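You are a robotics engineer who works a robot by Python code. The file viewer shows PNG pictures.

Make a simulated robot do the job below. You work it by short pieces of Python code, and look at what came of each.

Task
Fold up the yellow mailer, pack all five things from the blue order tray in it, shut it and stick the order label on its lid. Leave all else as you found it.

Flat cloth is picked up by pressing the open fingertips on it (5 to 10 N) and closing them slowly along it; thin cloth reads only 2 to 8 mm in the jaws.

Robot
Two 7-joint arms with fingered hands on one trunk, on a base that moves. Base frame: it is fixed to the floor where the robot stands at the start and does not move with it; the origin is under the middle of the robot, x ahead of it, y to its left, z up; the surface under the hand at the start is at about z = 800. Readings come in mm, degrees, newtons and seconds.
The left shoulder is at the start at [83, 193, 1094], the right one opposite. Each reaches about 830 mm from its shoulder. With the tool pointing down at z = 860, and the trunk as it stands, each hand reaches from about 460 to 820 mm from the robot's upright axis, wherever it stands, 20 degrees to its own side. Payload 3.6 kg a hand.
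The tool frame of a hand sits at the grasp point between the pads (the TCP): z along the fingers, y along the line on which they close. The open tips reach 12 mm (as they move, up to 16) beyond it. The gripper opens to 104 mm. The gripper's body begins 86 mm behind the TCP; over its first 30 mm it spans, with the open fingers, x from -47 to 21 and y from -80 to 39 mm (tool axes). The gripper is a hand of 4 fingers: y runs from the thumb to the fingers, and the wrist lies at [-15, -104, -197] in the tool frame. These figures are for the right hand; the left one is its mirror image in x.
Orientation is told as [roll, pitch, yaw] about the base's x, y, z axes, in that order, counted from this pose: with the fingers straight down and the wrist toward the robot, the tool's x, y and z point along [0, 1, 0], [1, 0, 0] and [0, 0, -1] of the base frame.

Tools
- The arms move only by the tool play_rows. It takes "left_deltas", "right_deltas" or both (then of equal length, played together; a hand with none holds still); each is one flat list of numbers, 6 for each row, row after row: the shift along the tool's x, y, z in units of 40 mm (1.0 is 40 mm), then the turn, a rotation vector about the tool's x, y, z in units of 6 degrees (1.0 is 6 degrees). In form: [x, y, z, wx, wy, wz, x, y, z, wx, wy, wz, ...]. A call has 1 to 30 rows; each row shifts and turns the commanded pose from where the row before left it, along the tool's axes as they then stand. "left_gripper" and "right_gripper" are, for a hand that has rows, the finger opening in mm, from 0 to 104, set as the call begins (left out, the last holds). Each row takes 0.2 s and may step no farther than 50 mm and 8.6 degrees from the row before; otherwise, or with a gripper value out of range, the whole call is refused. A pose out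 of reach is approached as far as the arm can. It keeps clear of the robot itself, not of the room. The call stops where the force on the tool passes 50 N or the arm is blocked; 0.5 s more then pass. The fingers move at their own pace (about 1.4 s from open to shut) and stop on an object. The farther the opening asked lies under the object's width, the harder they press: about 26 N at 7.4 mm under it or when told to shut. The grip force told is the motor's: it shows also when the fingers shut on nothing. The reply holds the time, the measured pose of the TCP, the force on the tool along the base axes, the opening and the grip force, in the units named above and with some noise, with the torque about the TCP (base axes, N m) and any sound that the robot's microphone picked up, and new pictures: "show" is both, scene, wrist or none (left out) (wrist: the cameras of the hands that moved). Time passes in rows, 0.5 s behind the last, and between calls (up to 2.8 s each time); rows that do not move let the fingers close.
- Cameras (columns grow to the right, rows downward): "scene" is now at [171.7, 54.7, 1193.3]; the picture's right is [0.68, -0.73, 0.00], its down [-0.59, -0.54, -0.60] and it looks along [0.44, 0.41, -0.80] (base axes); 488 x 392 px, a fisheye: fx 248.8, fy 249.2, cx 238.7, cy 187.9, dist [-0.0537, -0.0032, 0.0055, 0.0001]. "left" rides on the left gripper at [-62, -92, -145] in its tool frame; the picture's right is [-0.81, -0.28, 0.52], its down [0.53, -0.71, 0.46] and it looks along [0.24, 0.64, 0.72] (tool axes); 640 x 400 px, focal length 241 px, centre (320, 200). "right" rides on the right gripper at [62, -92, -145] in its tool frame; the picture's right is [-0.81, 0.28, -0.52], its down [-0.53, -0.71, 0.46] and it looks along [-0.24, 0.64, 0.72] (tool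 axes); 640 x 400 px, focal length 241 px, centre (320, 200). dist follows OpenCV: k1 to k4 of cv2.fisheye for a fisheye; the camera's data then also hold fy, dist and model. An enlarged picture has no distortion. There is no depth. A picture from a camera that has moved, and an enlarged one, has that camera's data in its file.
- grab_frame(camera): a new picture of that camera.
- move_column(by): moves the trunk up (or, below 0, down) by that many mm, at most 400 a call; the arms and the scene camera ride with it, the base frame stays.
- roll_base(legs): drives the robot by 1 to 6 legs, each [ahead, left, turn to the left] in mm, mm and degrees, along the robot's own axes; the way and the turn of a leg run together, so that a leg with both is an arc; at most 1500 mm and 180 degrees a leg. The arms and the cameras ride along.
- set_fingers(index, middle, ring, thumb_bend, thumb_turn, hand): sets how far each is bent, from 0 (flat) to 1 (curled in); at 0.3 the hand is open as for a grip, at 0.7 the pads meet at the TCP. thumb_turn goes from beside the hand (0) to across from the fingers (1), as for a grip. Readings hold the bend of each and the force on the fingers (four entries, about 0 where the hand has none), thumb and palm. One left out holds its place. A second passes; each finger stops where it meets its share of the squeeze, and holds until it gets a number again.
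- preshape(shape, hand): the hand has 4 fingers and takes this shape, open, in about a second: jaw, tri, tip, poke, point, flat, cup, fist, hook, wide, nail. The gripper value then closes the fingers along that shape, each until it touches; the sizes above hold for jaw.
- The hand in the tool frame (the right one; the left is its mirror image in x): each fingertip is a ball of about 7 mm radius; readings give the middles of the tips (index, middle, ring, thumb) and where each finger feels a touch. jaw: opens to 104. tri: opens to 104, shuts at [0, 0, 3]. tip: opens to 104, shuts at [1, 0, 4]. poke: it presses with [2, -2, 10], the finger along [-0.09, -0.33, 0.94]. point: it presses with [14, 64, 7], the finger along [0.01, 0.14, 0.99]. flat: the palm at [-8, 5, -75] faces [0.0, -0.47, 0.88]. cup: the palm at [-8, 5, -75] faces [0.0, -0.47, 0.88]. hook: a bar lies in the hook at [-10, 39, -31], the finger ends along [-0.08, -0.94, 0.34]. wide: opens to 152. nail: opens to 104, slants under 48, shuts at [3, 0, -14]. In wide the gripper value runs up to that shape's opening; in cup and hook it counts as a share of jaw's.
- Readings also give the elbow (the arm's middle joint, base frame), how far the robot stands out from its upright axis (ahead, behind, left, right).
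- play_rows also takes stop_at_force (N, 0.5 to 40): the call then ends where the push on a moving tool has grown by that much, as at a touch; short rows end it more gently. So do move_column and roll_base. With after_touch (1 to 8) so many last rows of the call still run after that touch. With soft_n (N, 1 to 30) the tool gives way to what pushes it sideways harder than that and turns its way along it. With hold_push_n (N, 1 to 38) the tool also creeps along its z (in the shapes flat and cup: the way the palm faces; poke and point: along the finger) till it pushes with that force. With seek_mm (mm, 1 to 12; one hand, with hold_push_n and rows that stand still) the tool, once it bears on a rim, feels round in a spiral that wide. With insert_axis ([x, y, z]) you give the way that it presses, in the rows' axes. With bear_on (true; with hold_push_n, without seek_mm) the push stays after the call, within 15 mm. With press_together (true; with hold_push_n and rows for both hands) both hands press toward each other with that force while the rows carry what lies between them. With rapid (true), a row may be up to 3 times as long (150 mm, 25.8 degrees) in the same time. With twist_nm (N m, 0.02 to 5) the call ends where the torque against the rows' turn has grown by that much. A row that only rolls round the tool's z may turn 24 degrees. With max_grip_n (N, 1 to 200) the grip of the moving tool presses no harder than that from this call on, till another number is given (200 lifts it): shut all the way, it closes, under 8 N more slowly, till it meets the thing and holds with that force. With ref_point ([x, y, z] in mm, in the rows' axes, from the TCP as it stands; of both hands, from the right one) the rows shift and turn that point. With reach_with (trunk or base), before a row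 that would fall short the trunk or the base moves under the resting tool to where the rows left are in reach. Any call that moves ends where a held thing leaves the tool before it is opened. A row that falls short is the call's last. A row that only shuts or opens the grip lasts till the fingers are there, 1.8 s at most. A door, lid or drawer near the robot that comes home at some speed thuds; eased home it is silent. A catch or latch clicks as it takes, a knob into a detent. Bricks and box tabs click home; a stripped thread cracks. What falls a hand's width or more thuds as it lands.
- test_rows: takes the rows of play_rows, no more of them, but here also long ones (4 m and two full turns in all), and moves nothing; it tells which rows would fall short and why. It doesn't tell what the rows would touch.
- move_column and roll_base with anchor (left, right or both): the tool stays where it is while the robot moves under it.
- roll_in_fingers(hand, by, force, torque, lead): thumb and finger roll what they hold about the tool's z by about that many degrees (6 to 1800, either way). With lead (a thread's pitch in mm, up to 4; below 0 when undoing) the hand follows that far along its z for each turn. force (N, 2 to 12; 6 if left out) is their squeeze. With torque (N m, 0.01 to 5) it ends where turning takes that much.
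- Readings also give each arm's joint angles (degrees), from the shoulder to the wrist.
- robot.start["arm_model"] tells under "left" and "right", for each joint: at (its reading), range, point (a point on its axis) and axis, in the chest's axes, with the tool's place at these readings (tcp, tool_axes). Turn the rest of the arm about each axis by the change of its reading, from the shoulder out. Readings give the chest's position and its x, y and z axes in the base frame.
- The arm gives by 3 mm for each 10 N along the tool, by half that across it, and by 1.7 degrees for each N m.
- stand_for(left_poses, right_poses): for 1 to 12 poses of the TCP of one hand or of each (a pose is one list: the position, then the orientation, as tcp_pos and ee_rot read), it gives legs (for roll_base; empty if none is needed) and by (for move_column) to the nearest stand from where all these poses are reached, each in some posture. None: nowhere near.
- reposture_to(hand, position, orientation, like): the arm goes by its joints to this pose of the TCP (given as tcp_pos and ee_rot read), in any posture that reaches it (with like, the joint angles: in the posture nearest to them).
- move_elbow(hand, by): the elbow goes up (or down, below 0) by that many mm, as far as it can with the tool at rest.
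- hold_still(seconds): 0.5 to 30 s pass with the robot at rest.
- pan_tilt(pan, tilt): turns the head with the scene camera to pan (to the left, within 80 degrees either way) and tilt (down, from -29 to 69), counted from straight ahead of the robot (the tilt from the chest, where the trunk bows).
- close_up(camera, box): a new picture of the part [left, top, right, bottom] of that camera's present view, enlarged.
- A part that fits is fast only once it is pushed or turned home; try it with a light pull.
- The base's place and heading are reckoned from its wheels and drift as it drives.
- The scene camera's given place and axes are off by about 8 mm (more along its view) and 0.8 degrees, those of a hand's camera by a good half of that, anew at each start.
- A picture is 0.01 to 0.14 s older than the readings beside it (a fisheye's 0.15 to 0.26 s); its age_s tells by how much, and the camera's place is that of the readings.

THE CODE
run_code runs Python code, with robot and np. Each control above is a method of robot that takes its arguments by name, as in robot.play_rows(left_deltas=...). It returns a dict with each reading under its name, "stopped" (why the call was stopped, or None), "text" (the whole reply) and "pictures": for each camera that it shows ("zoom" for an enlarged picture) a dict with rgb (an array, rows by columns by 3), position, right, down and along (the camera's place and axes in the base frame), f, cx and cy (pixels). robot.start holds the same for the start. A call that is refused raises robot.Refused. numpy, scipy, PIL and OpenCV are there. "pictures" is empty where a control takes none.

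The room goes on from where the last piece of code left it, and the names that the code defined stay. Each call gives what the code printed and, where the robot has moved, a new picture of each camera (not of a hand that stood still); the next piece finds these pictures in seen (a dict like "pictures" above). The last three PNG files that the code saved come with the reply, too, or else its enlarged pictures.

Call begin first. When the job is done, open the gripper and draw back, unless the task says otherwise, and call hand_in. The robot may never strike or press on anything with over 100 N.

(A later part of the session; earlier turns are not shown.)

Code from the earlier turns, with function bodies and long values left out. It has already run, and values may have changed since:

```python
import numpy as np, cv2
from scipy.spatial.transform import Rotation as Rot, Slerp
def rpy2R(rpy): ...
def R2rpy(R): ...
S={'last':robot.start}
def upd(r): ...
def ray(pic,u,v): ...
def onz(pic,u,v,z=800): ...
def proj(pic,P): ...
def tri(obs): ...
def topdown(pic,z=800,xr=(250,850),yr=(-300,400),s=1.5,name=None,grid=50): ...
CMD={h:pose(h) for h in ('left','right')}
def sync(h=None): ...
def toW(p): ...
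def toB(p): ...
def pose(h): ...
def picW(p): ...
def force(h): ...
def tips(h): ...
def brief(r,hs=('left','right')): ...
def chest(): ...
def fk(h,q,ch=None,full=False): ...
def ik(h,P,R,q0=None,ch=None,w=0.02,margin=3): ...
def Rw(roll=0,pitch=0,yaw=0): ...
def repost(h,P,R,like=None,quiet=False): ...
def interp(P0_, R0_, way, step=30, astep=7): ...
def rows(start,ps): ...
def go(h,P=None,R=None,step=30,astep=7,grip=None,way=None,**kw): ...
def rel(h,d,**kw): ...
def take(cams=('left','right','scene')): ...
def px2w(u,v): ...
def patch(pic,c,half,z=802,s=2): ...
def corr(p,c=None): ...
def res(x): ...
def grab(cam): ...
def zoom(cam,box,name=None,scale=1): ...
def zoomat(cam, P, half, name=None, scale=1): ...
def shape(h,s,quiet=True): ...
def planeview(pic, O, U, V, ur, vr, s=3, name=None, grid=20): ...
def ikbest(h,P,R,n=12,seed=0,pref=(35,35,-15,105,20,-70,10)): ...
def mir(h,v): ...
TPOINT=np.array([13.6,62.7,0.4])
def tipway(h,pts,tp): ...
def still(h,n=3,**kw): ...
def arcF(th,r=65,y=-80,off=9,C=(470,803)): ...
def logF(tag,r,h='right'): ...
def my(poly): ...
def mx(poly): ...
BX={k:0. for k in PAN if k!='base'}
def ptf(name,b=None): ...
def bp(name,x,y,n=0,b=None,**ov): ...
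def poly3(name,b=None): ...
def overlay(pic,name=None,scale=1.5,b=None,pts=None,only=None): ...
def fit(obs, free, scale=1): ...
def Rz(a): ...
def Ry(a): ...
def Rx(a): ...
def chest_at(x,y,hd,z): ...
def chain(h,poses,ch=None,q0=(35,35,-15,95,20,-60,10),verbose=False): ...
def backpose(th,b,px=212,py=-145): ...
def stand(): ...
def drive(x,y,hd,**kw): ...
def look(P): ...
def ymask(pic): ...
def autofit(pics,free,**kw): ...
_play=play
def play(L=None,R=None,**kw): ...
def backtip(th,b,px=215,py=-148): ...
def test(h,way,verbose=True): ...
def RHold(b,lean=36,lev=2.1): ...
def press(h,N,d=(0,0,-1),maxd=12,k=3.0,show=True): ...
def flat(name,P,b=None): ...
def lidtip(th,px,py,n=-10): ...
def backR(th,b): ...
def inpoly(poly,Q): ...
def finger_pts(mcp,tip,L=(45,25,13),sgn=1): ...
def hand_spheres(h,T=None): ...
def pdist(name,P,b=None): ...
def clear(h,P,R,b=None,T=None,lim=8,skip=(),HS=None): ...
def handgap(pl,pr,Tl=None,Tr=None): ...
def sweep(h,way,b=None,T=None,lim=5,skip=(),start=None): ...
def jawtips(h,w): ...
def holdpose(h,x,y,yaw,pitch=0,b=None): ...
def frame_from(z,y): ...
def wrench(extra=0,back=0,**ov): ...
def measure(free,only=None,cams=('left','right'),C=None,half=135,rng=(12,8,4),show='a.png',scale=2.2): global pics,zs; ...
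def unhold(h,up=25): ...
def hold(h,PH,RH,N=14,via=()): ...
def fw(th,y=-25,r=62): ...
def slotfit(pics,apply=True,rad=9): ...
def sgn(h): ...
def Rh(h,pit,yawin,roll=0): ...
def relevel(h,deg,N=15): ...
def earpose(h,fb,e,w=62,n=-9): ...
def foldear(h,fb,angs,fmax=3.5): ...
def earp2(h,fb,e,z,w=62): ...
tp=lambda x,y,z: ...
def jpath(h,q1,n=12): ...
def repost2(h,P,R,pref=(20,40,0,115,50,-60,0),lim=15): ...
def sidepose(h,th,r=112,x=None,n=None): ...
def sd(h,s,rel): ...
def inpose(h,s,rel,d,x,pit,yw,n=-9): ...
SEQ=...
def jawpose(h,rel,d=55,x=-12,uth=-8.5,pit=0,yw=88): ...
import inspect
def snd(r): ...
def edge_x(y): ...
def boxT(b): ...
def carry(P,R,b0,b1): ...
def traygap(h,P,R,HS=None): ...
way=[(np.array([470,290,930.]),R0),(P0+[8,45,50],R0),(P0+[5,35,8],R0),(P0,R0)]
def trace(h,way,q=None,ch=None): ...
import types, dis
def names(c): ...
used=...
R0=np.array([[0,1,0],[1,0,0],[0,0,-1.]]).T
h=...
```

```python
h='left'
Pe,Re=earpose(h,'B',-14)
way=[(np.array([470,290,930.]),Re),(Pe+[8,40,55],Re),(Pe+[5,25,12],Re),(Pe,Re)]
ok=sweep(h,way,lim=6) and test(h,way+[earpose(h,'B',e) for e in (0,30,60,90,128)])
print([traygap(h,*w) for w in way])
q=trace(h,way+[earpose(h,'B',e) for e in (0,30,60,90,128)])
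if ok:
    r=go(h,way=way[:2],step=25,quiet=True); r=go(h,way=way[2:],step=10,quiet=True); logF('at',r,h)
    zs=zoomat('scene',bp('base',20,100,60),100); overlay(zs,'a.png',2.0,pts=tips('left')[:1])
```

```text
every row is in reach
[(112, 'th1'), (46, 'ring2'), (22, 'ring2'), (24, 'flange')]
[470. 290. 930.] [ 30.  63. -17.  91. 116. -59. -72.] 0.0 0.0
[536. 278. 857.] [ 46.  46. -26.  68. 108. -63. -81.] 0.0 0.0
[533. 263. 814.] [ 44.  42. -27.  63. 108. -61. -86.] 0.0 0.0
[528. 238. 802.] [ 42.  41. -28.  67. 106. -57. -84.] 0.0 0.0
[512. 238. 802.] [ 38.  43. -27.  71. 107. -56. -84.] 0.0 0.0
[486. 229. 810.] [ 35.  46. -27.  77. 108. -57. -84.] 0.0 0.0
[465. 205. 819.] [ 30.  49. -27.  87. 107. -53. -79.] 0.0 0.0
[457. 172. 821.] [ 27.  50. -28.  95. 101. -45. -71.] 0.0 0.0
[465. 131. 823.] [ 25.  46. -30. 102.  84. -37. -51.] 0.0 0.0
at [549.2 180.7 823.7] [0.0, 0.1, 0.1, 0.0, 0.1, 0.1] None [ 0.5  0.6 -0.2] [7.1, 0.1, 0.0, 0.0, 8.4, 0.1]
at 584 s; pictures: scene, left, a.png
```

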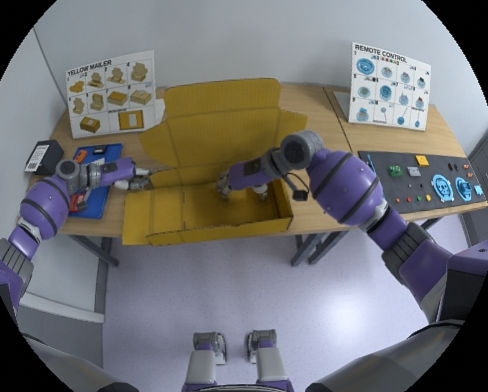

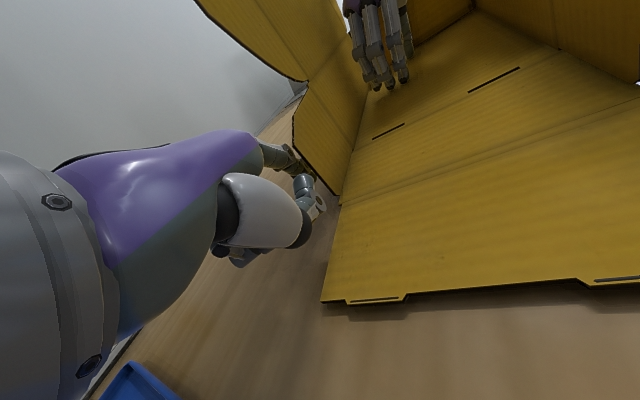

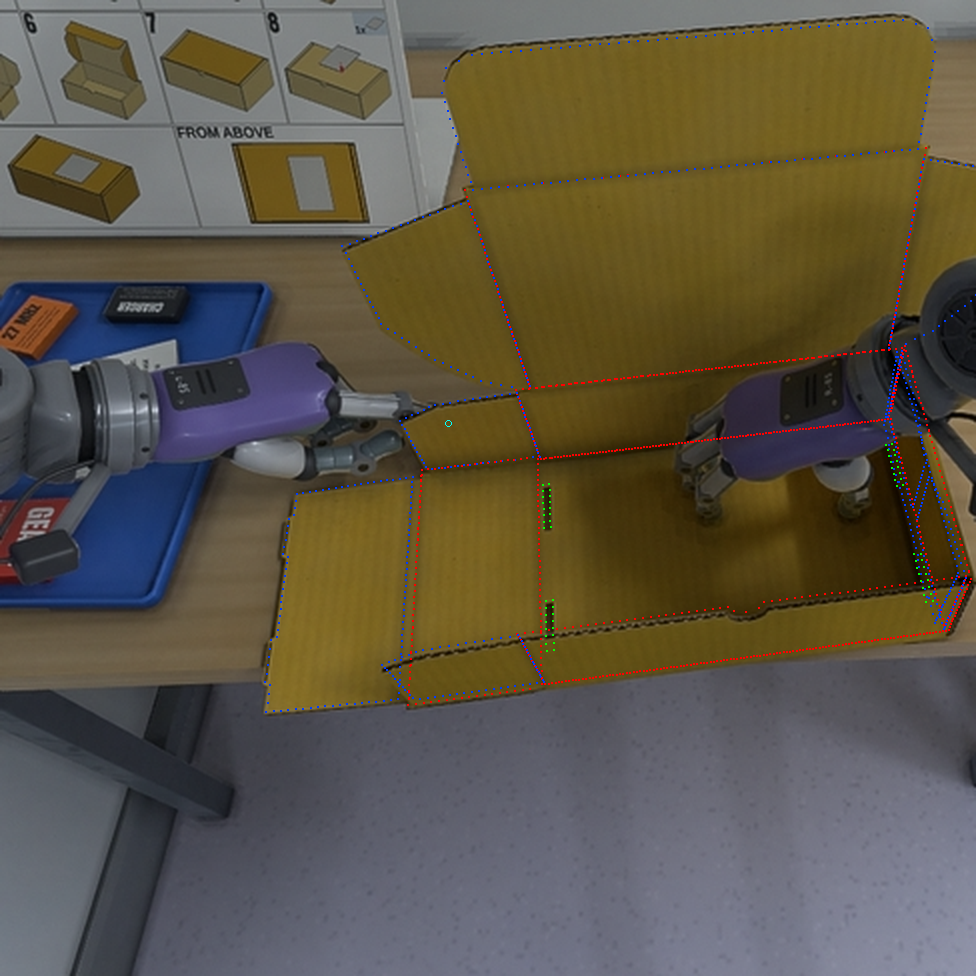

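```python
ok=foldear('left','B',[-3,6,15,28,42,58,75,90])
BX['eBL']=90
zs=zoomat('scene',bp('base',20,100,60),100); overlay(zs,'a.png',2.0,pts=tips('left')[:1])
```

```text
-3 [538.4 181.7 823. ] [0.2, 0.0, 0.0, 0.0, 0.0, 0.0] None [-0.3 -0.1  1.1] [7.4, 0.1, 0.0, 0.1, 8.3, 0.0] 
6 [527.3 180.1 824.5] [0.4, 0.0, 0.0, 0.0, 0.1, 0.1] [[-20.8, 54.8, -33.0], None, None, None] [ 1.1  1.  -0.8] [7.2, 0.0, 0.0, 0.1, 8.7, 0.0] 
15 [519.8 179.3 825.2] [0.6, 0.1, 0.0, 0.0, 0.0, 0.0] [[-20.1, 56.0, -27.2], None, None, None] [ 0.8  0.7 -0.9] [7.6, 0.1, 0.0, 0.1, 8.2, 0.0] 
28 [505.4 173.6 830.6] [1.0, 0.0, 0.0, 0.1, 0.0, 0.0] [[-21.0, 61.2, -17.4], None, None, None] [ 0.9  0.  -0.7] [7.5, 0.0, 0.1, 0.0, 8.4, 0.0] 
42 [494.8 163.4 833.9] [1.1, 0.0, 0.0, 0.0, 0.1, 0.0] [[-18.4, 66.4, 5.7], None, None, None] [ 0.9  0.5 -0.9] [7.2, 0.1, 0.0, 0.0, 8.6, 0.0] 
58 [484.3 148.7 839.8] [1.0, 0.1, 0.0, 0.0, 0.0, 0.1] [[-18.2, 66.8, 6.0], None, None, None] [ 0.2  0.8 -1.2] [7.0, 0.0, 0.1, 0.0, 8.8, 0.1] 
75 [476.3 130.3 841.3] [0.9, 0.1, 0.0, 0.1, 0.0, 0.0] [[-19.4, 67.7, 5.3], None, None, None] [-0.2  0.8  0.5] [8.1, 0.1, 0.2, 0.0, 7.9, 0.1] 
90 [475.3 114.7 843.4] [0.6, 0.1, 0.0, 0.0, 0.0, 0.1] [[-19.0, 68.9, 4.8], None, None, None] [0.2 1.  0.3] [7.0, 0.0, 0.0, 0.0, 8.6, 0.0]
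at 592 s; pictures: scene, left, a.png
```

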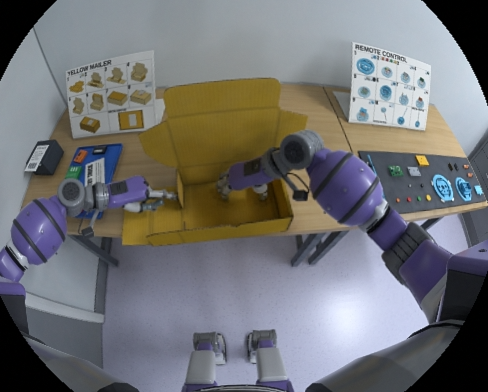

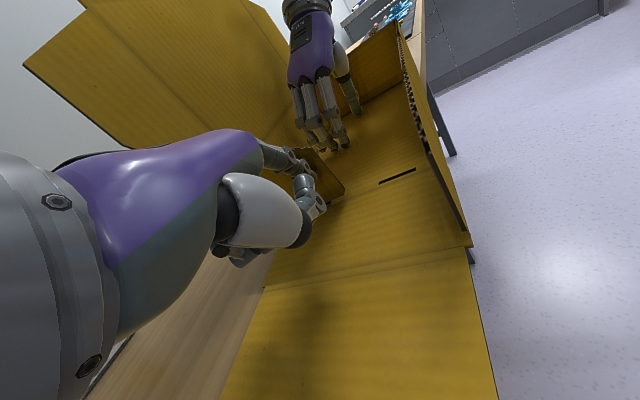

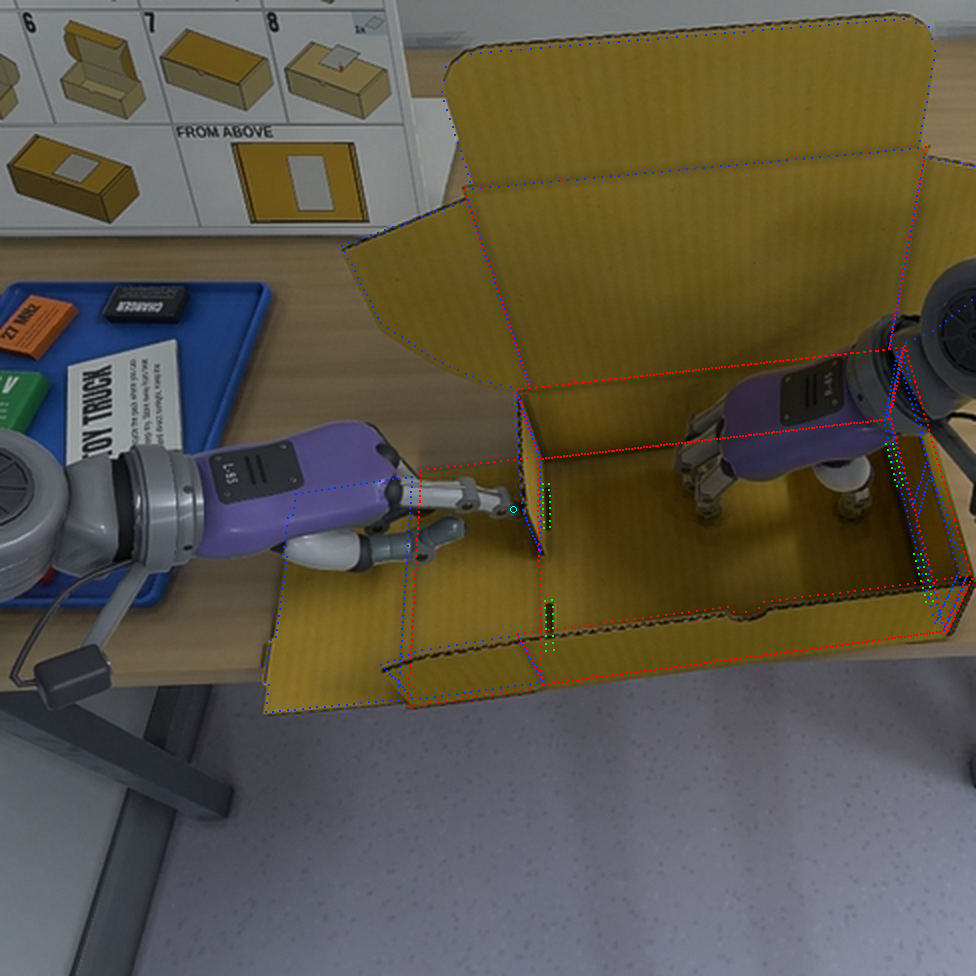

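```python
def ear_over(h,fb,e,back=72):
    nm='e'+fb+h[0].upper()
    ok=foldear(h,fb,[a for a in (90,105,e-8,e) if a>=90]); 
    go(h,way=[earpose(h,fb,a) for a in (105,90,back)],step=8,quiet=True)
    BX[nm]=86.; global zs
    zs=zoomat('scene',bp('base',0,110,40),50); pl=grab(h)
    try: autofit([zs,pl],[nm],only=[nm],rng=(25,12,6))
    except Exception as ex: print(ex)
    overlay(zs,'a.png',2.0,pts=tips(h)[:1])
ear_over('left','B',122)
```

```text
90 [475.5 114.8 843. ] [0.8, 0.1, 0.0, 0.0, 0.1, 0.0] [[-19.1, 69.0, 4.8], None, None, None] [-0.6  0.5  1.3] [7.4, 0.0, 0.1, 0.0, 8.3, 0.0] 
105 [477.9 101.7 842.8] [0.6, 0.0, 0.0, 0.0, 0.0, 0.1] [[-17.9, 65.3, 6.1], None, None, None] [-0.9 -0.3  0.1] [7.3, 0.1, 0.0, 0.0, 8.4, 0.0] 
114 [483.7  88.8 844.5] [0.7, 0.0, 0.0, 0.0, 0.1, 0.0] [[-11.6, 70.0, 5.2], None, None, None] [-0.6  0.4  0.8] [7.2, 0.1, 0.1, 0.1, 8.1, 0.1] 
122 [488.5  82.3 843.8] [1.0, 0.1, 0.0, 0.1, 0.1, 0.0] [[-9.5, 70.5, 4.3], None, None, None] [-0.5  1.7  0.2] [7.4, 0.0, 0.0, 0.0, 8.2, 0.0] 
{'eBL': 86.4} n 9 med 0.94
at 597 s; pictures: scene, left, a.png
```

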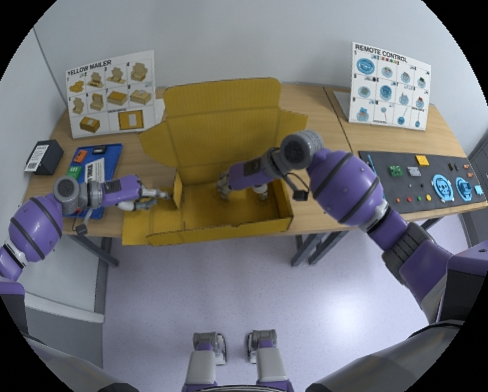

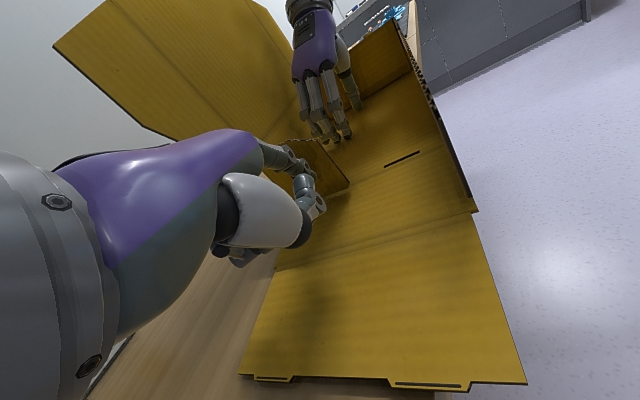

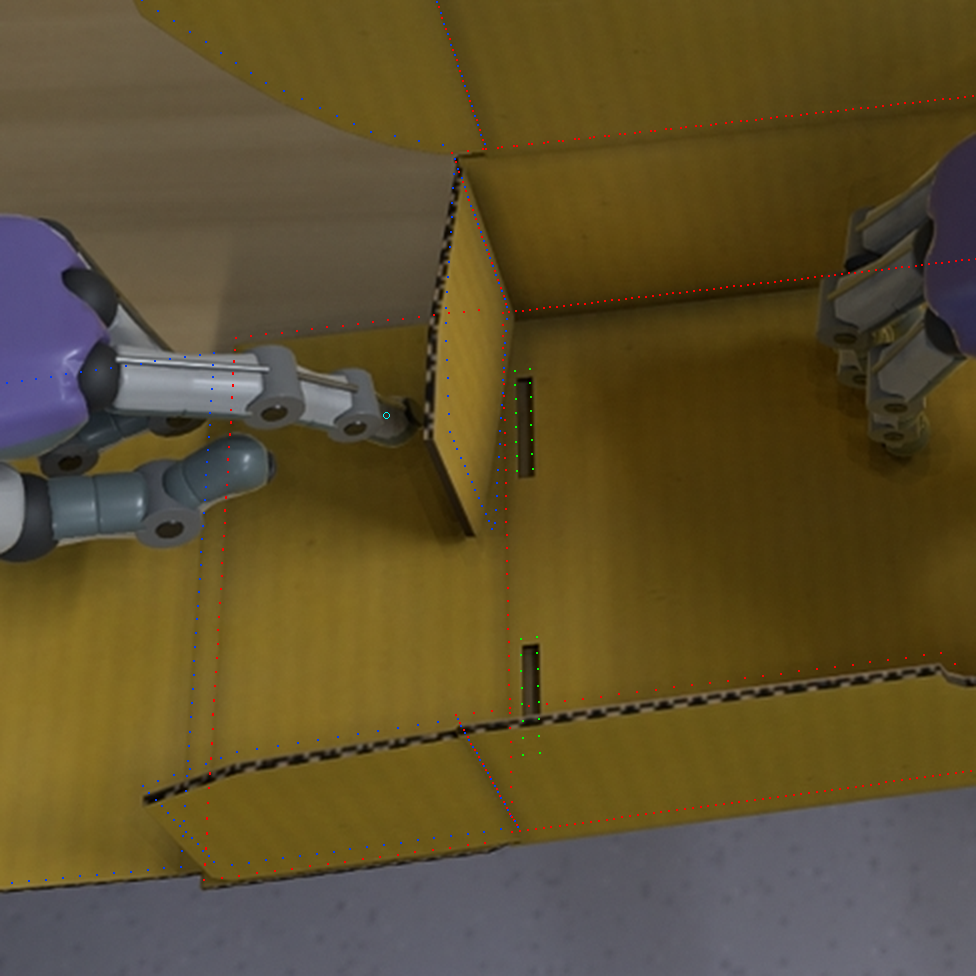

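```python
def ear_over(h,fb,e,back=72):
    nm='e'+fb+h[0].upper()
    go(h,way=[earpose(h,fb,a) for a in (90,105,e-8)],step=8,quiet=True); r=go(h,way=[earpose(h,fb,e)],step=4,quiet=True); logF(e,r,h)
    go(h,way=[earpose(h,fb,a) for a in (105,90,back)],step=8,quiet=True)
    BX[nm]=90.; global zs
    zs=zoomat('scene',bp('base',0,110,40),50)
    overlay(zs,'a.png',2.0,pts=tips(h)[:1])
ear_over('left','B',131)
```

```text
131 [495.1  75.3 845.5] [0.9, 0.0, 0.0, 0.0, 0.0, 0.0] [[-10.6, 69.8, 4.8], None, None, None] [-0.8  0.8  0.5] [7.2, 0.1, 0.1, 0.0, 8.5, 0.0]
at 603 s; pictures: scene, left, a.png
```

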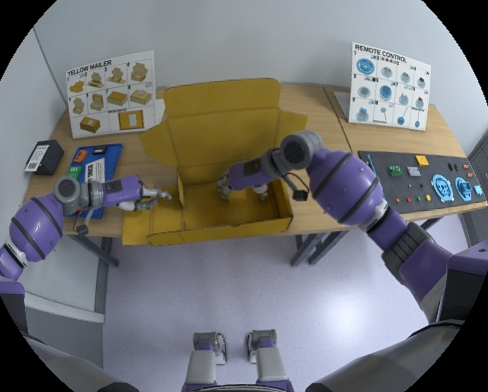

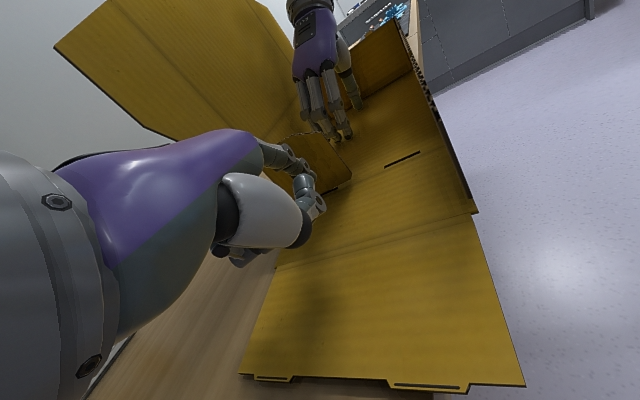

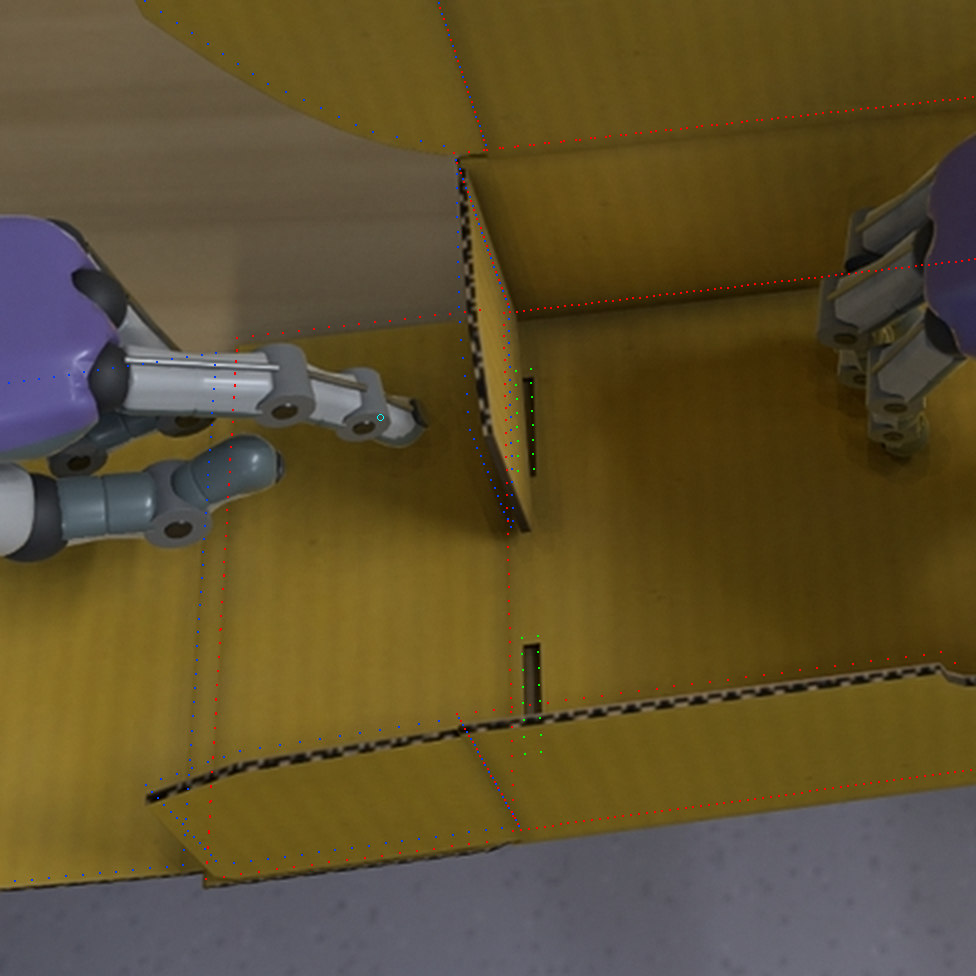

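```python
h='left'; BX['eBL']=93
measure(['cx','cy','yaw'],half=135,show=None)
P,R=CMD[h]; Pe,Re=earpose(h,'F',-14)
way=[(P+[0,45,25],R),(P+[-40,70,75],R),(Pe+[5,60,85],Re),(Pe+[-5,20,25],Re),(Pe,Re)]
ok=sweep(h,way,lim=6) and test(h,way+[earpose(h,'F',e) for e in (0,30,60,90,130)])
print([traygap(h,*w) for w in way])
q=trace(h,way+[earpose(h,'F',e) for e in (0,30,60,90,128)])
if ok:
    r=go(h,way=way[:3],step=25,quiet=True); r=go(h,way=way[3:],step=12,quiet=True); logF('at',r,h)
    zs=zoomat('scene',bp('base',20,100,60),100); overlay(zs,'a.png',2.0,pts=tips('left')[:1])
```

```text
{'cx': 486.9, 'cy': -18.7, 'yaw': 12.7} n 196 med 1.42
every row is in reach
[(59, 'ring2'), (86, 'ring2'), (138, 'ring1'), (151, 'ring1'), (157, 'palm')]
[460. 237. 845.] [ 34.  59. -34.  88. 120. -49. -83.] 0.0 0.0
[420. 262. 895.] [ 24.  72. -28.  98. 130. -47. -85.] 0.0 0.0
[300. 230. 887.] [ 12.  99. -62. 135. 106.  33. -48.] 0.0 0.0
[290. 190. 827.] [ 11.  83. -65. 129. 111.  34. -63.] 0.0 0.0
[295. 170. 802.] [ 13.  76. -66. 125. 114.  33. -69.] 0.0 0.0
[308. 177. 802.] [ 14.  76. -65. 124. 116.  31. -68.] 0.0 0.0
[348. 188. 810.] [ 20.  77. -60. 118. 108.  13. -60.] 0.0 0.0
[387. 183. 819.] [ 18.  70. -43. 111. 119. -11. -75.] 0.0 0.0
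[420. 164. 821.] [ 32.  61. -46. 101. 116. -32. -79.] 0.0 0.0
[435. 125. 823.] [ 41.  54. -50.  95. 113. -45. -80.] 0.0 0.0
at [344.3 134.5 825.4] [0.0, 0.1, 0.0, 0.1, 0.0, 0.0] None [ 1.1  0.6 -0.2] [6.3, 0.0, 0.0, 0.0, 9.0, 0.1]
at 609 s; pictures: scene, left, a.png
```

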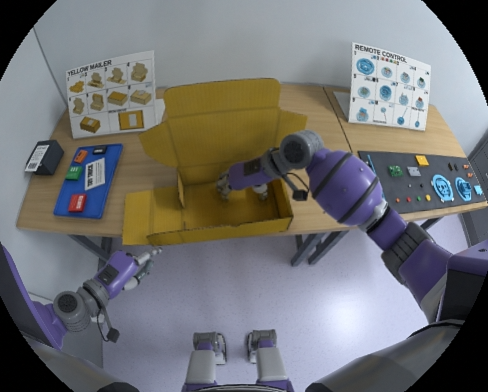

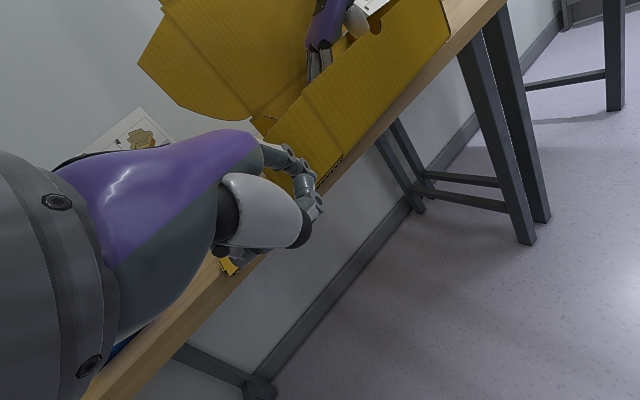

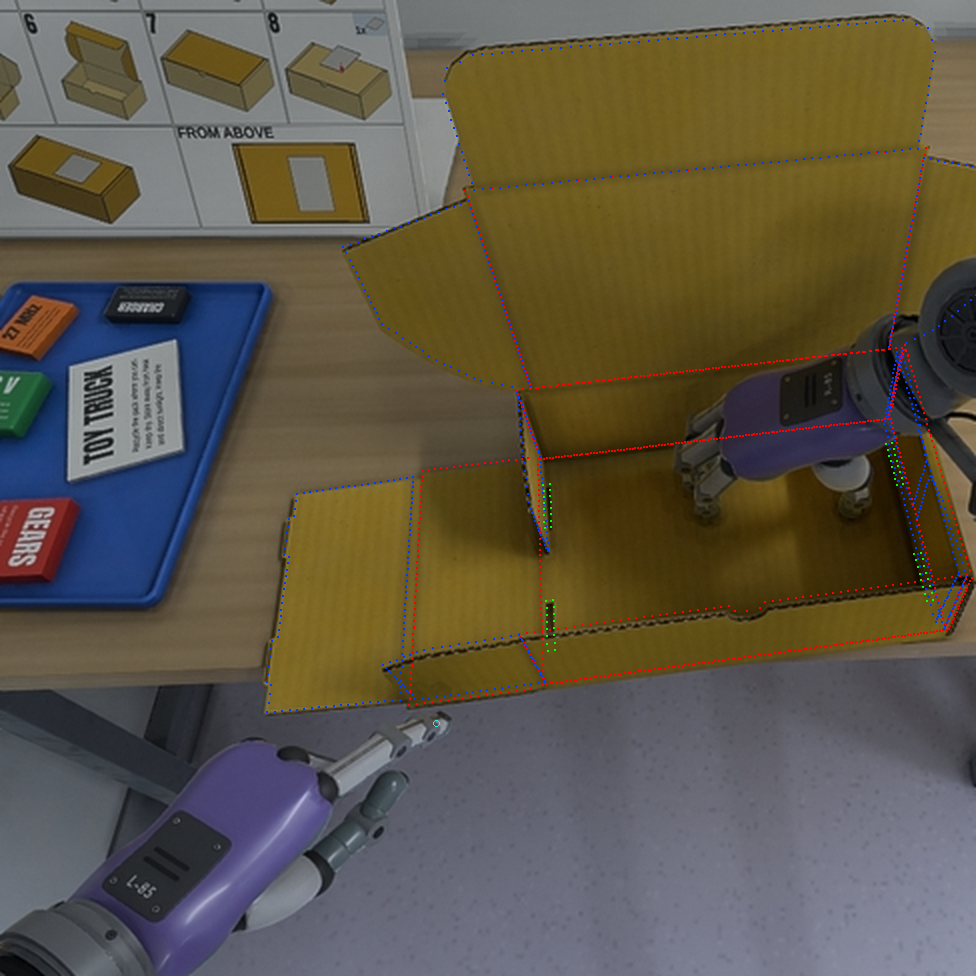

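```python
ok=foldear('left','F',[-3,6,15,28,42,58,75,90])
if ok: ear_over('left','F',127)
else:
    zs=zoomat('scene',bp('base',20,100,60),100); overlay(zs,'a.png',2.0,pts=tips('left')[:1])
```

```text
-3 [353.5 140.6 824.8] [0.1, 0.1, 0.0, 0.1, 0.0, 0.0] None [-0.3  0.5  0.8] [6.2, 0.0, 0.1, 0.1, 9.0, 0.1] 
6 [362.7 145.3 824.8] [0.4, 0.1, 0.1, 0.0, 0.0, 0.1] [[-10.5, 68.1, 5.8], None, None, None] [-1.   0.8  0.1] [6.6, 0.1, 0.0, 0.0, 8.2, 0.0] 
15 [373.6 145.8 825.8] [1.0, 0.0, 0.0, 0.0, 0.0, 0.1] [[-9.5, 69.0, 4.7], None, None, None] [-1.  -1.1  0.1] [6.9, 0.1, 0.1, 0.1, 8.0, 0.0] 
28 [387.8 144.9 831.3] [1.1, 0.1, 0.1, 0.0, 0.0, 0.1] [[-9.5, 69.4, 4.4], None, None, None] [-0.8  0.2  0.6] [7.3, 0.0, 0.0, 0.1, 7.9, 0.1] 
42 [402.3 143.2 836.6] [1.0, 0.1, 0.0, 0.0, 0.1, 0.0] [[-10.3, 70.4, 5.0], None, None, None] [-1.2  0.4 -0.3] [7.1, 0.0, 0.0, 0.0, 7.5, 0.0] 
58 [419.1 134.7 840.2] [0.9, 0.0, 0.1, 0.1, 0.1, 0.0] [[-9.8, 69.1, 5.1], None, None, None] [-1.1  0.5 -1.8] [7.3, 0.0, 0.0, 0.0, 7.7, 0.0] 
75 [429.3 119.9 840.1] [0.9, 0.0, 0.0, 0.0, 0.1, 0.0] [[-19.0, 67.7, 5.4], None, None, None] [-0.4  1.5  0.9] [7.4, 0.0, 0.0, 0.0, 7.4, 0.1] 
90 [437.8 106.3 841.6] [0.7, 0.1, 0.1, 0.0, 0.0, 0.0] [[-19.0, 68.0, 4.4], None, None, None] [-0.2  1.4  0. ] [6.9, 0.0, 0.0, 0.1, 8.0, 0.1] 
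127 [441.   66.3 844.6] [0.9, 0.1, 0.0, 0.1, 0.1, 0.0] [[-18.9, 68.2, 4.8], None, None, None] [-0.6  1.3 -0.2] [7.5, 0.1, 0.1, 0.0, 7.3, 0.1]
at 622 s; pictures: scene, left, a.png
```

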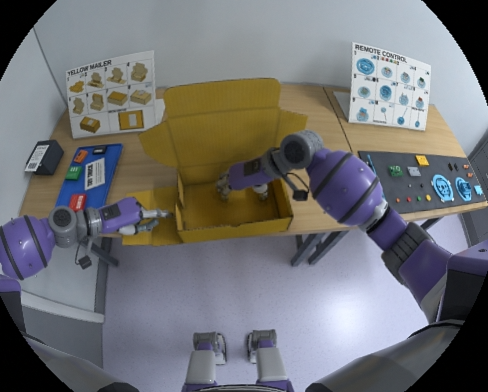

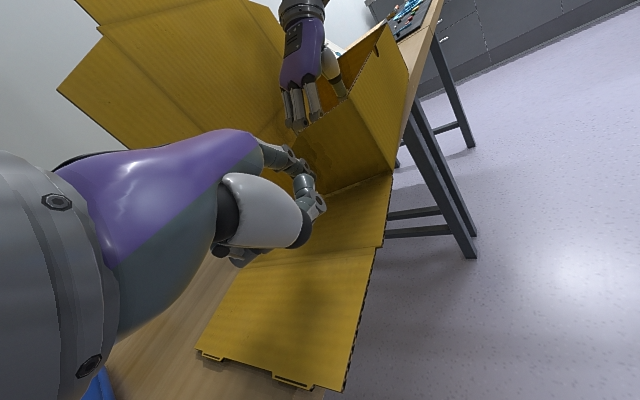

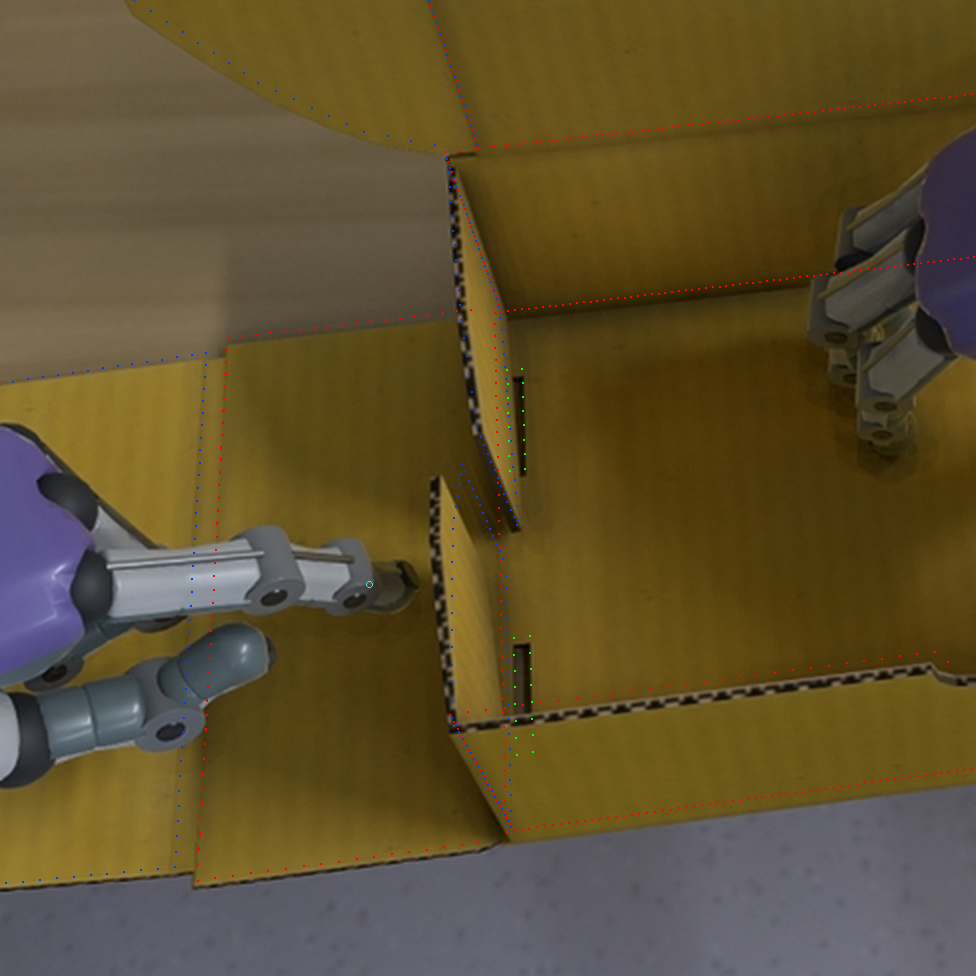

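```python
ear_over('left','F',130.5)
h='left'; Rt=Rh(h,10,72)
for yy in (100,113.3):
    Pt=bp('base',25,yy,60)-Rt@mir(h,TPOINT); print(Pt,clear(h,Pt,Rt,lim=8),handgap((Pt,Rt),CMD['right']))
```

```text
130.5 [439.3  63.3 845. ] [0.7, 0.1, 0.0, 0.0, 0.0, 0.0] [[-19.0, 67.1, 6.0], None, None, None] [-0.1  1.1 -0.1] [7.7, 0.1, 0.0, 0.0, 7.6, 0.1] 
[469.5 144.4 873.6] dL/palm 8 (70, 'idx3', 'idx1')
[466.6 157.3 873.6] eBL/idx3 -2, eBL/idx2 -0 (83, 'idx3', 'idx1')
at 628 s; pictures: scene, a.png
```

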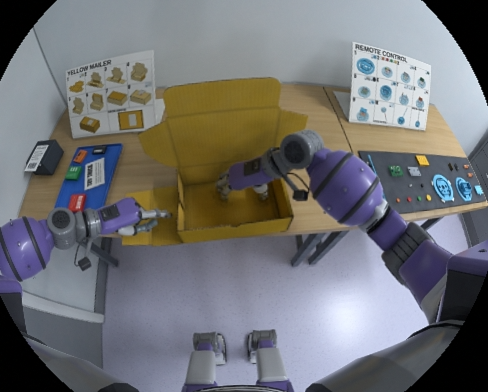

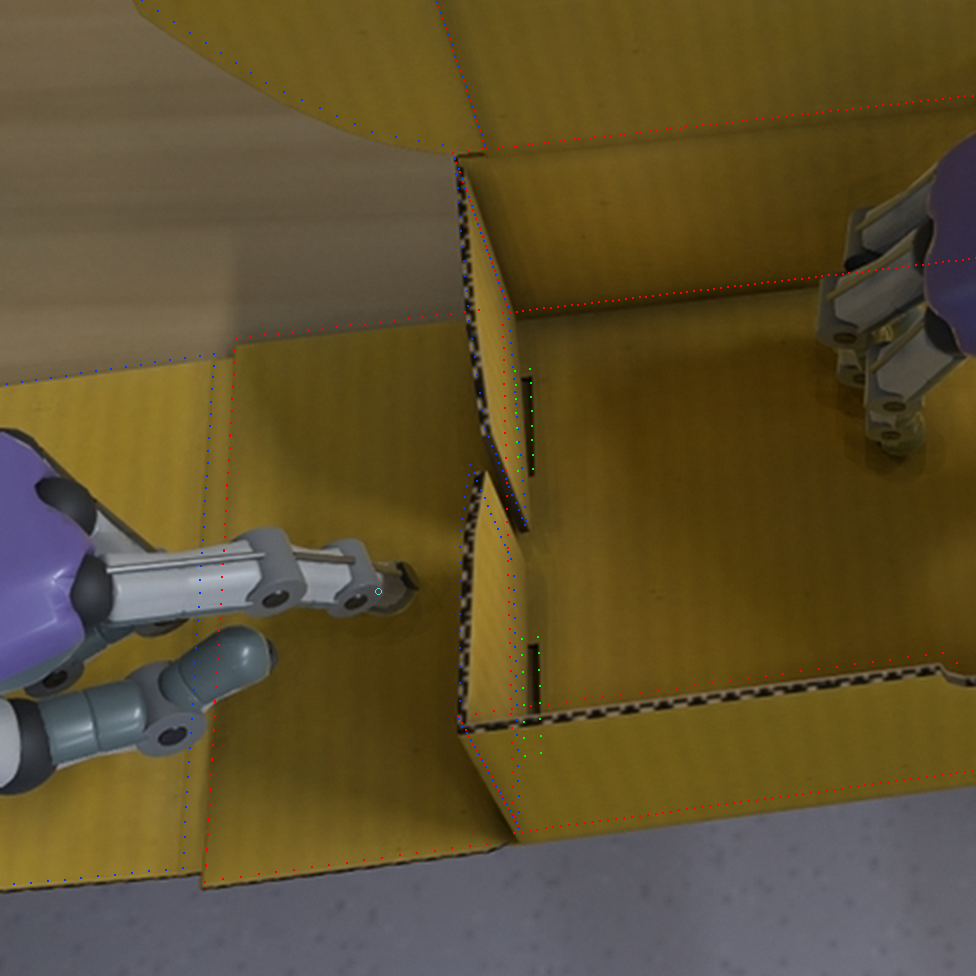

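```python
h='left'; BX['eFL']=92; BX['eBL']=92.5; Rt=Rh(h,10,72)
def tpz(x,y,z): return (bp('base',x,y,z)-Rt@mir(h,TPOINT),Rt)
P,R=CMD[h]
way=[(P+[-5,25,50],R),tpz(-20,150,115),tpz(-20,100,110),tpz(-22,100,62)]
ok=sweep(h,way,lim=4) and test(h,way)
if ok:
    go(h,way=way,step=18,quiet=True)
    r=go(h,way=[tpz(-22,112.5,62)],step=3,quiet=True); logF('F',r,h); print(flat('base',tips(h)[0]))
    go(h,way=[tpz(-22,102,62),tpz(20,102,62)],step=10,quiet=True)
    r=go(h,way=[tpz(20,112.5,62)],step=3,quiet=True); logF('B',r,h); print(flat('base',tips(h)[0]))
    go(h,way=[tpz(20,100,62),tpz(0,98,105)],step=10,quiet=True)
    BX['eFL']=90; BX['eBL']=90
    zs=zoomat('scene',bp('base',0,110,40),50); overlay(zs,'a.png',2.0,pts=tips(h)[:1])
```

```text
every row is in reach
F [440.5  86.9 864.7] [0.1, 0.0, 0.0, 0.0, 0.0, 0.0] None [ 0.3 -1.  -0.5] [7.6, 0.0, 0.0, 0.0, 7.8, 0.1] 
[-22.  113.2  62.4]
B [481.5  97.4 864.4] [0.0, 0.0, 0.1, 0.1, 0.0, 0.0] None [ 0.3 -0.2  1. ] [7.5, 0.0, 0.1, 0.0, 8.3, 0.1] 
[ 20.2 114.4  62.1]
at 637 s; pictures: scene, left, a.png
```

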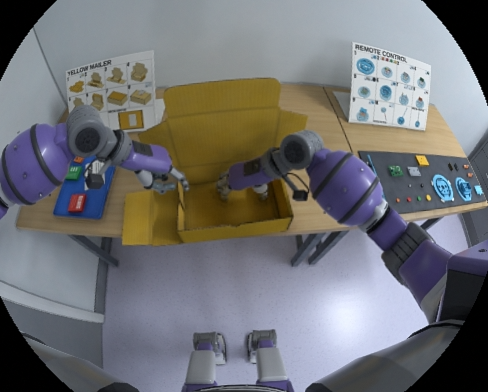

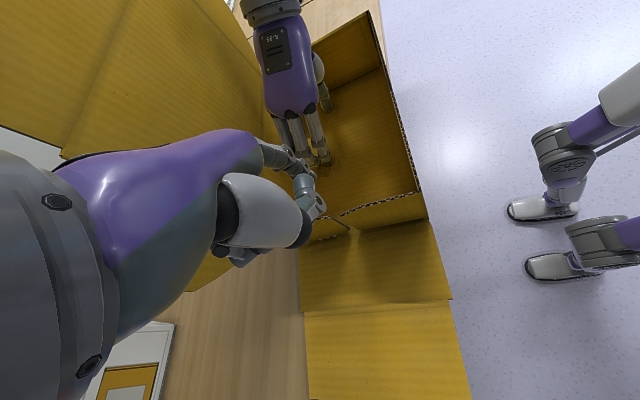

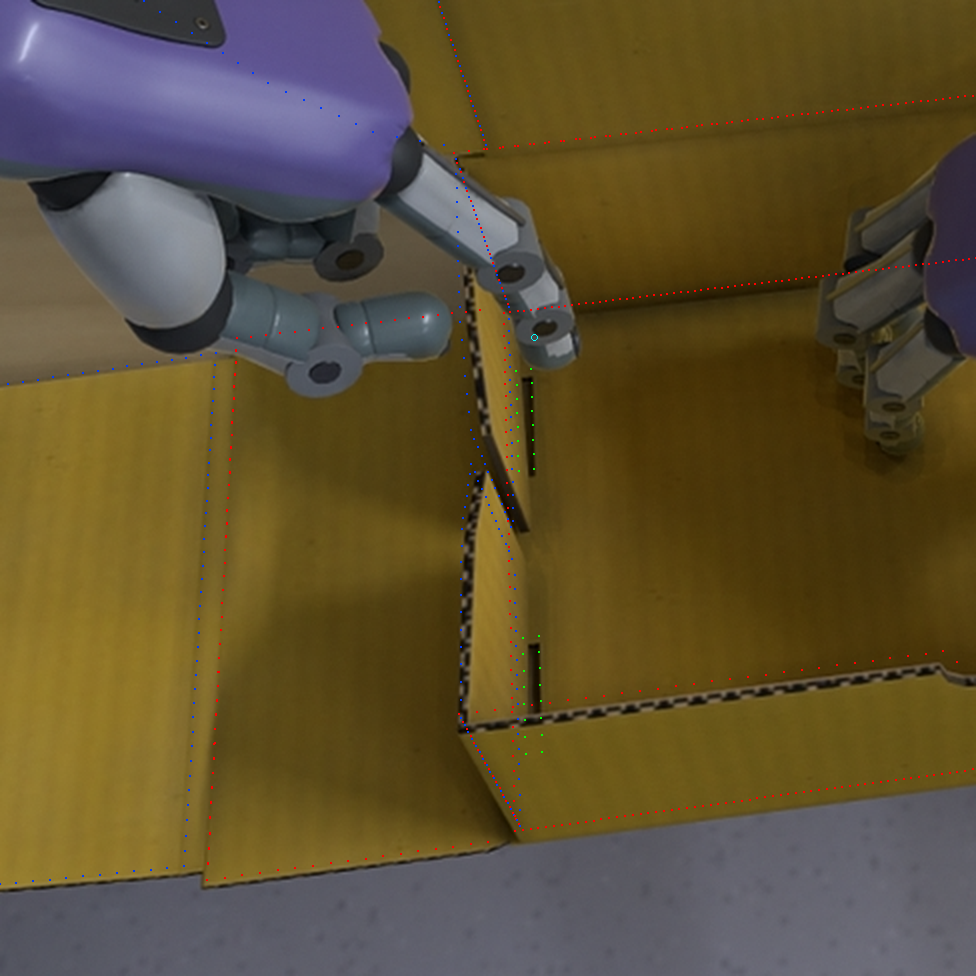

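```python
def trimL(yF,yB):
    go(h,way=[tpz(-22,102,100),tpz(-22,104,62)],step=12,quiet=True)
    if yF: r=go(h,way=[tpz(-22,yF,62)],step=3,quiet=True); logF('F',r,h); print(flat('base',tips(h)[0]))
    go(h,way=[tpz(-22,106,62),tpz(20,106,62)],step=10,quiet=True)
    if yB: r=go(h,way=[tpz(20,yB,62)],step=3,quiet=True); logF('B',r,h); print(flat('base',tips(h)[0]))
    go(h,way=[tpz(20,104,62),tpz(0,98,105)],step=10,quiet=True)
    global zs
    zs=zoomat('scene',bp('base',0,110,40),50); overlay(zs,'a.png',2.0,pts=tips(h)[:1])
trimL(117,116.5)
```

```text
F [441.1  90.6 866. ] [0.0, 0.0, 0.0, 0.0, 0.1, 0.1] None [-0.3  0.2  0.1] [8.0, 0.0, 0.0, 0.0, 7.6, 0.0] 
[-20.6 116.6  63.7]
B [480.8  97.9 865.5] [0.1, 0.0, 0.0, 0.1, 0.0, 0.1] None [-0.   0.6 -0.9] [7.7, 0.1, 0.1, 0.0, 7.8, 0.1] 
[ 19.7 115.   63.2]
at 645 s; pictures: scene, a.png
```

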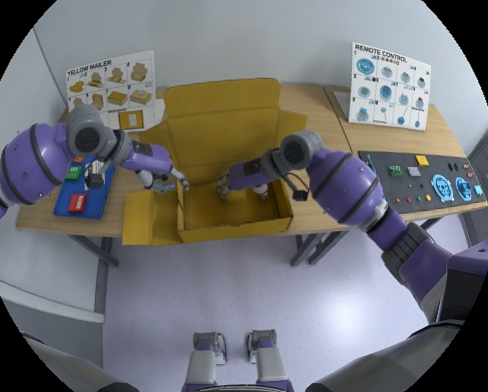

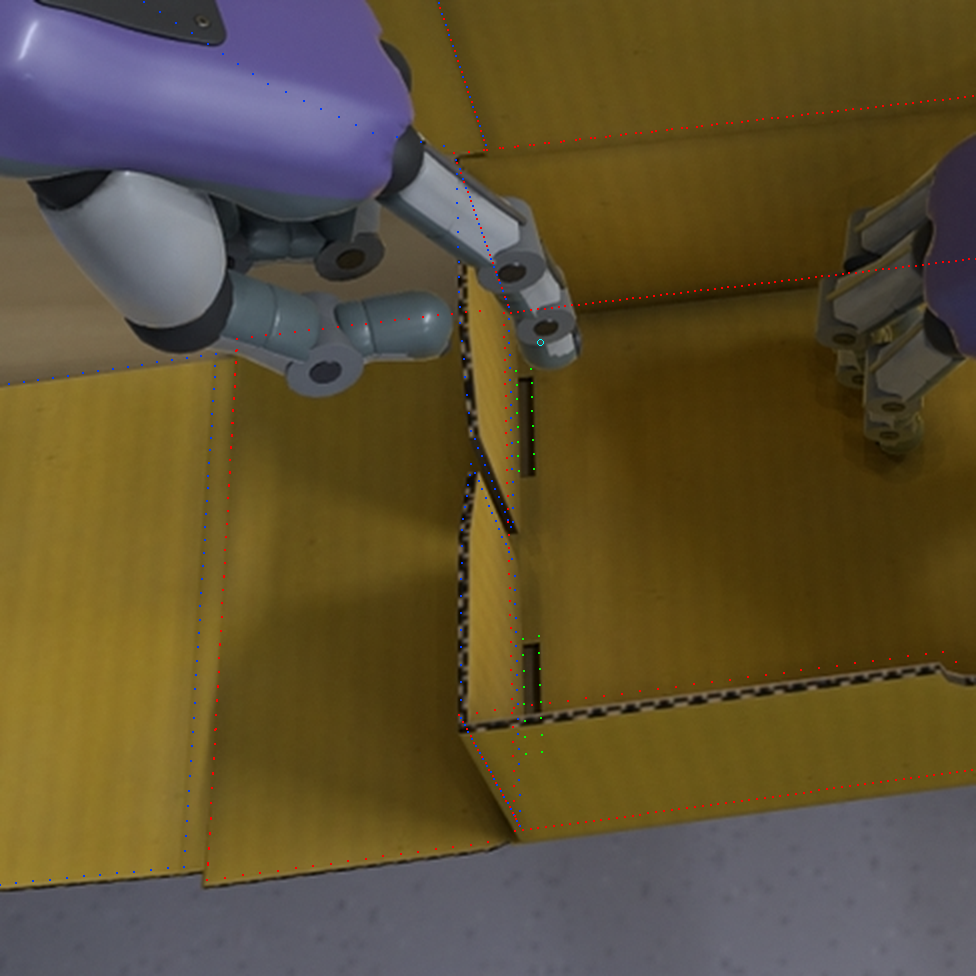

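```python
print(SEQ)
BX['cy']+=3.4; BX['cx']-=1.2
h='left'; M=Rz(BX['yaw'])
P,R=CMD[h]; Ps,Rs=sidepose(h,-4)
way=[(P+M@[-30,40,20],R),(Ps+M@[-20,40,150],Rs),(Ps+M@[-40,50,60],Rs),(Ps+M@[-32,25,0],Rs),(Ps,Rs)]
ok=sweep(h,way,lim=5); ok2=test(h,way+[sidepose(h,t) for t in (10,30,60,90)])
print([traygap(h,*w) for w in way])
q=trace(h,way+[sidepose(h,t) for t in (10,30,60,90)]+[inpose(h,*s) for s in SEQ])
for t in (0,5,12,20,30,45,60,75,90):
    b=dict(BX); b['sL']=t; P_,R_=sidepose(h,t); print(t,np.round(P_+R_@mir(h,TPOINT)),clear(h,P_,R_,b,lim=6),traygap(h,P_,R_))
```

```text
[(54, 12, 32, -40, -42, 46), (66, 12, 38, -32, -37, 50), (78, 12, 45, -25, -32, 55), (88, 14, 52, -18, -27, 58), (90, 32, 56, -12, -22, 60), (90, 52, 57, -8, -18, 62), (90, 72, 57, -5, -14, 64), (90, 92, 57, -5, -10, 64)]
   ! [340. 231. 729.] iL/idx2 3
every row is in reach
[(194, 'ring2'), (113, 'ring1'), (117, 'ring1'), (115, 'ring1'), (92, 'palm')]
[407. 169. 939.] [ 75.  68. -71. 124.  79. -60. -14.] 0.0 0.0
[312. 265. 879.] [ 38.  84. -96. 103.  57.  68.  -8.] 0.0 0.0
[290. 271. 789.] [ 32.  69. -98.  80.  57.  78.  -6.] 0.0 0.0
[304. 248. 729.] [ 31.  56. -97.  64.  58.  80.  -4.] 0.0 0.0
[340. 231. 729.] [ 35.  54. -97.  66.  58.  75.  -4.] 0.0 0.0
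[341. 234. 758.] [ 36.  60. -96.  76.  59.  71.  -7.] 0.0 0.0
[355. 229. 798.] [ 39.  68. -95.  89.  60.  63. -10.] 0.0 0.0
[368. 198. 853.] [ 45.  79. -92. 111.  65.  41. -15.] 0.0 0.0
[378. 149. 881.] [ 50.  80. -88. 124.  88.  21. -37.] 0.0 0.0
[372. 204. 855.] [ 48.  79. -95. 109.  63.  43. -13.] 0.0 0.0
[384. 190. 878.] [ 53.  82. -92. 116.  62.  30. -10.] 0.0 0.0
[398. 173. 898.] [ 61.  82. -92. 120.  54.  17.  -0.] 0.0 0.0
[411. 152. 912.] [ 73.  80. -97. 123.  50.   5.   8.] 0.0 0.0
[422. 133. 916.] [ 80.  76. -99. 125.  54.  -5.   7.] 0.0 0.0
[431. 118. 910.] [  83.   72. -100.  123.   56.  -12.    7.] 0.0 0.0
[438. 108. 898.] [  85.   67. -101.  121.   59.  -16.    5.] 0.0 0.0
[439. 102. 882.] [  84.   64. -100.  120.   55.  -21.    9.] 0.0 0.0
0 [367. 201. 786.] iL/idx2 -3, iL/idx3 -1, iL/idx1 5 (91, 'ring1')
5 [368. 202. 796.] iL/idx2 -3, iL/idx3 -1, iL/idx1 4 (88, 'ring1')
12 [369. 202. 810.] iL/idx2 -2, iL/idx3 0, iL/idx1 3 (87, 'ring1')
20 [375. 201. 826.] iL/idx2 -2, iL/idx1 -1, iL/idx3 1 (83, 'ring1')
30 [384. 197. 846.] iL/idx1 1, iL/idx2 1, iL/idx3 2 (80, 'ring1')
45 [395. 184. 872.] iL/idx2 4, iL/idx3 4 (83, 'ring1')
60 [400. 160. 894.] iL/idx2 3, iL/idx3 3 (104, 'ring2')
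75 [406. 134. 908.] iL/idx3 2, iL/idx2 4 (127, 'ring2')
90 [412. 106. 914.] iL/idx3 2 (152, 'ring2')
at 645 s; pictures: scene
```

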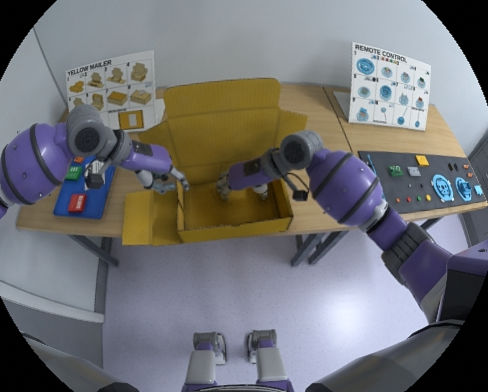

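```python
r=go(h,way=way[:3],step=25,quiet=True); print(r['left_joint angles'],r['stopped'])
r=go(h,way=way[3:4],step=15,quiet=True,low=True); print(r['left_joint angles'],r['stopped'])
r=go(h,way=way[4:],step=8,quiet=True,low=True); logF('at',r,h); print(r['left_joint angles'])
zs=zoomat('scene',bp('base',-40,180,0),80); overlay(zs,'a.png',2.0,pts=tips('left')[:1])
```

```text
(resync left by 3.3 mm 0.2 deg)
[-12.7, 16.3, 28.6, 81.1, 129.9, -73.0, -119.4] None
  (resync left by 2.9 mm 0.3 deg)
[-4.0, 14.2, 25.3, 64.8, 126.9, -77.0, -128.6] None
at [367.6 201.8 778.6] [0.0, 0.0, 0.0, 0.1, 0.0, 0.0] None [-0.1  0.9 -0.3] [8.0, 0.2, 0.0, 0.0, 6.9, 0.1] 
[-0.4, 13.6, 21.9, 65.9, 125.5, -72.5, -127.0]
at 653 s; pictures: scene, left, a.png
```

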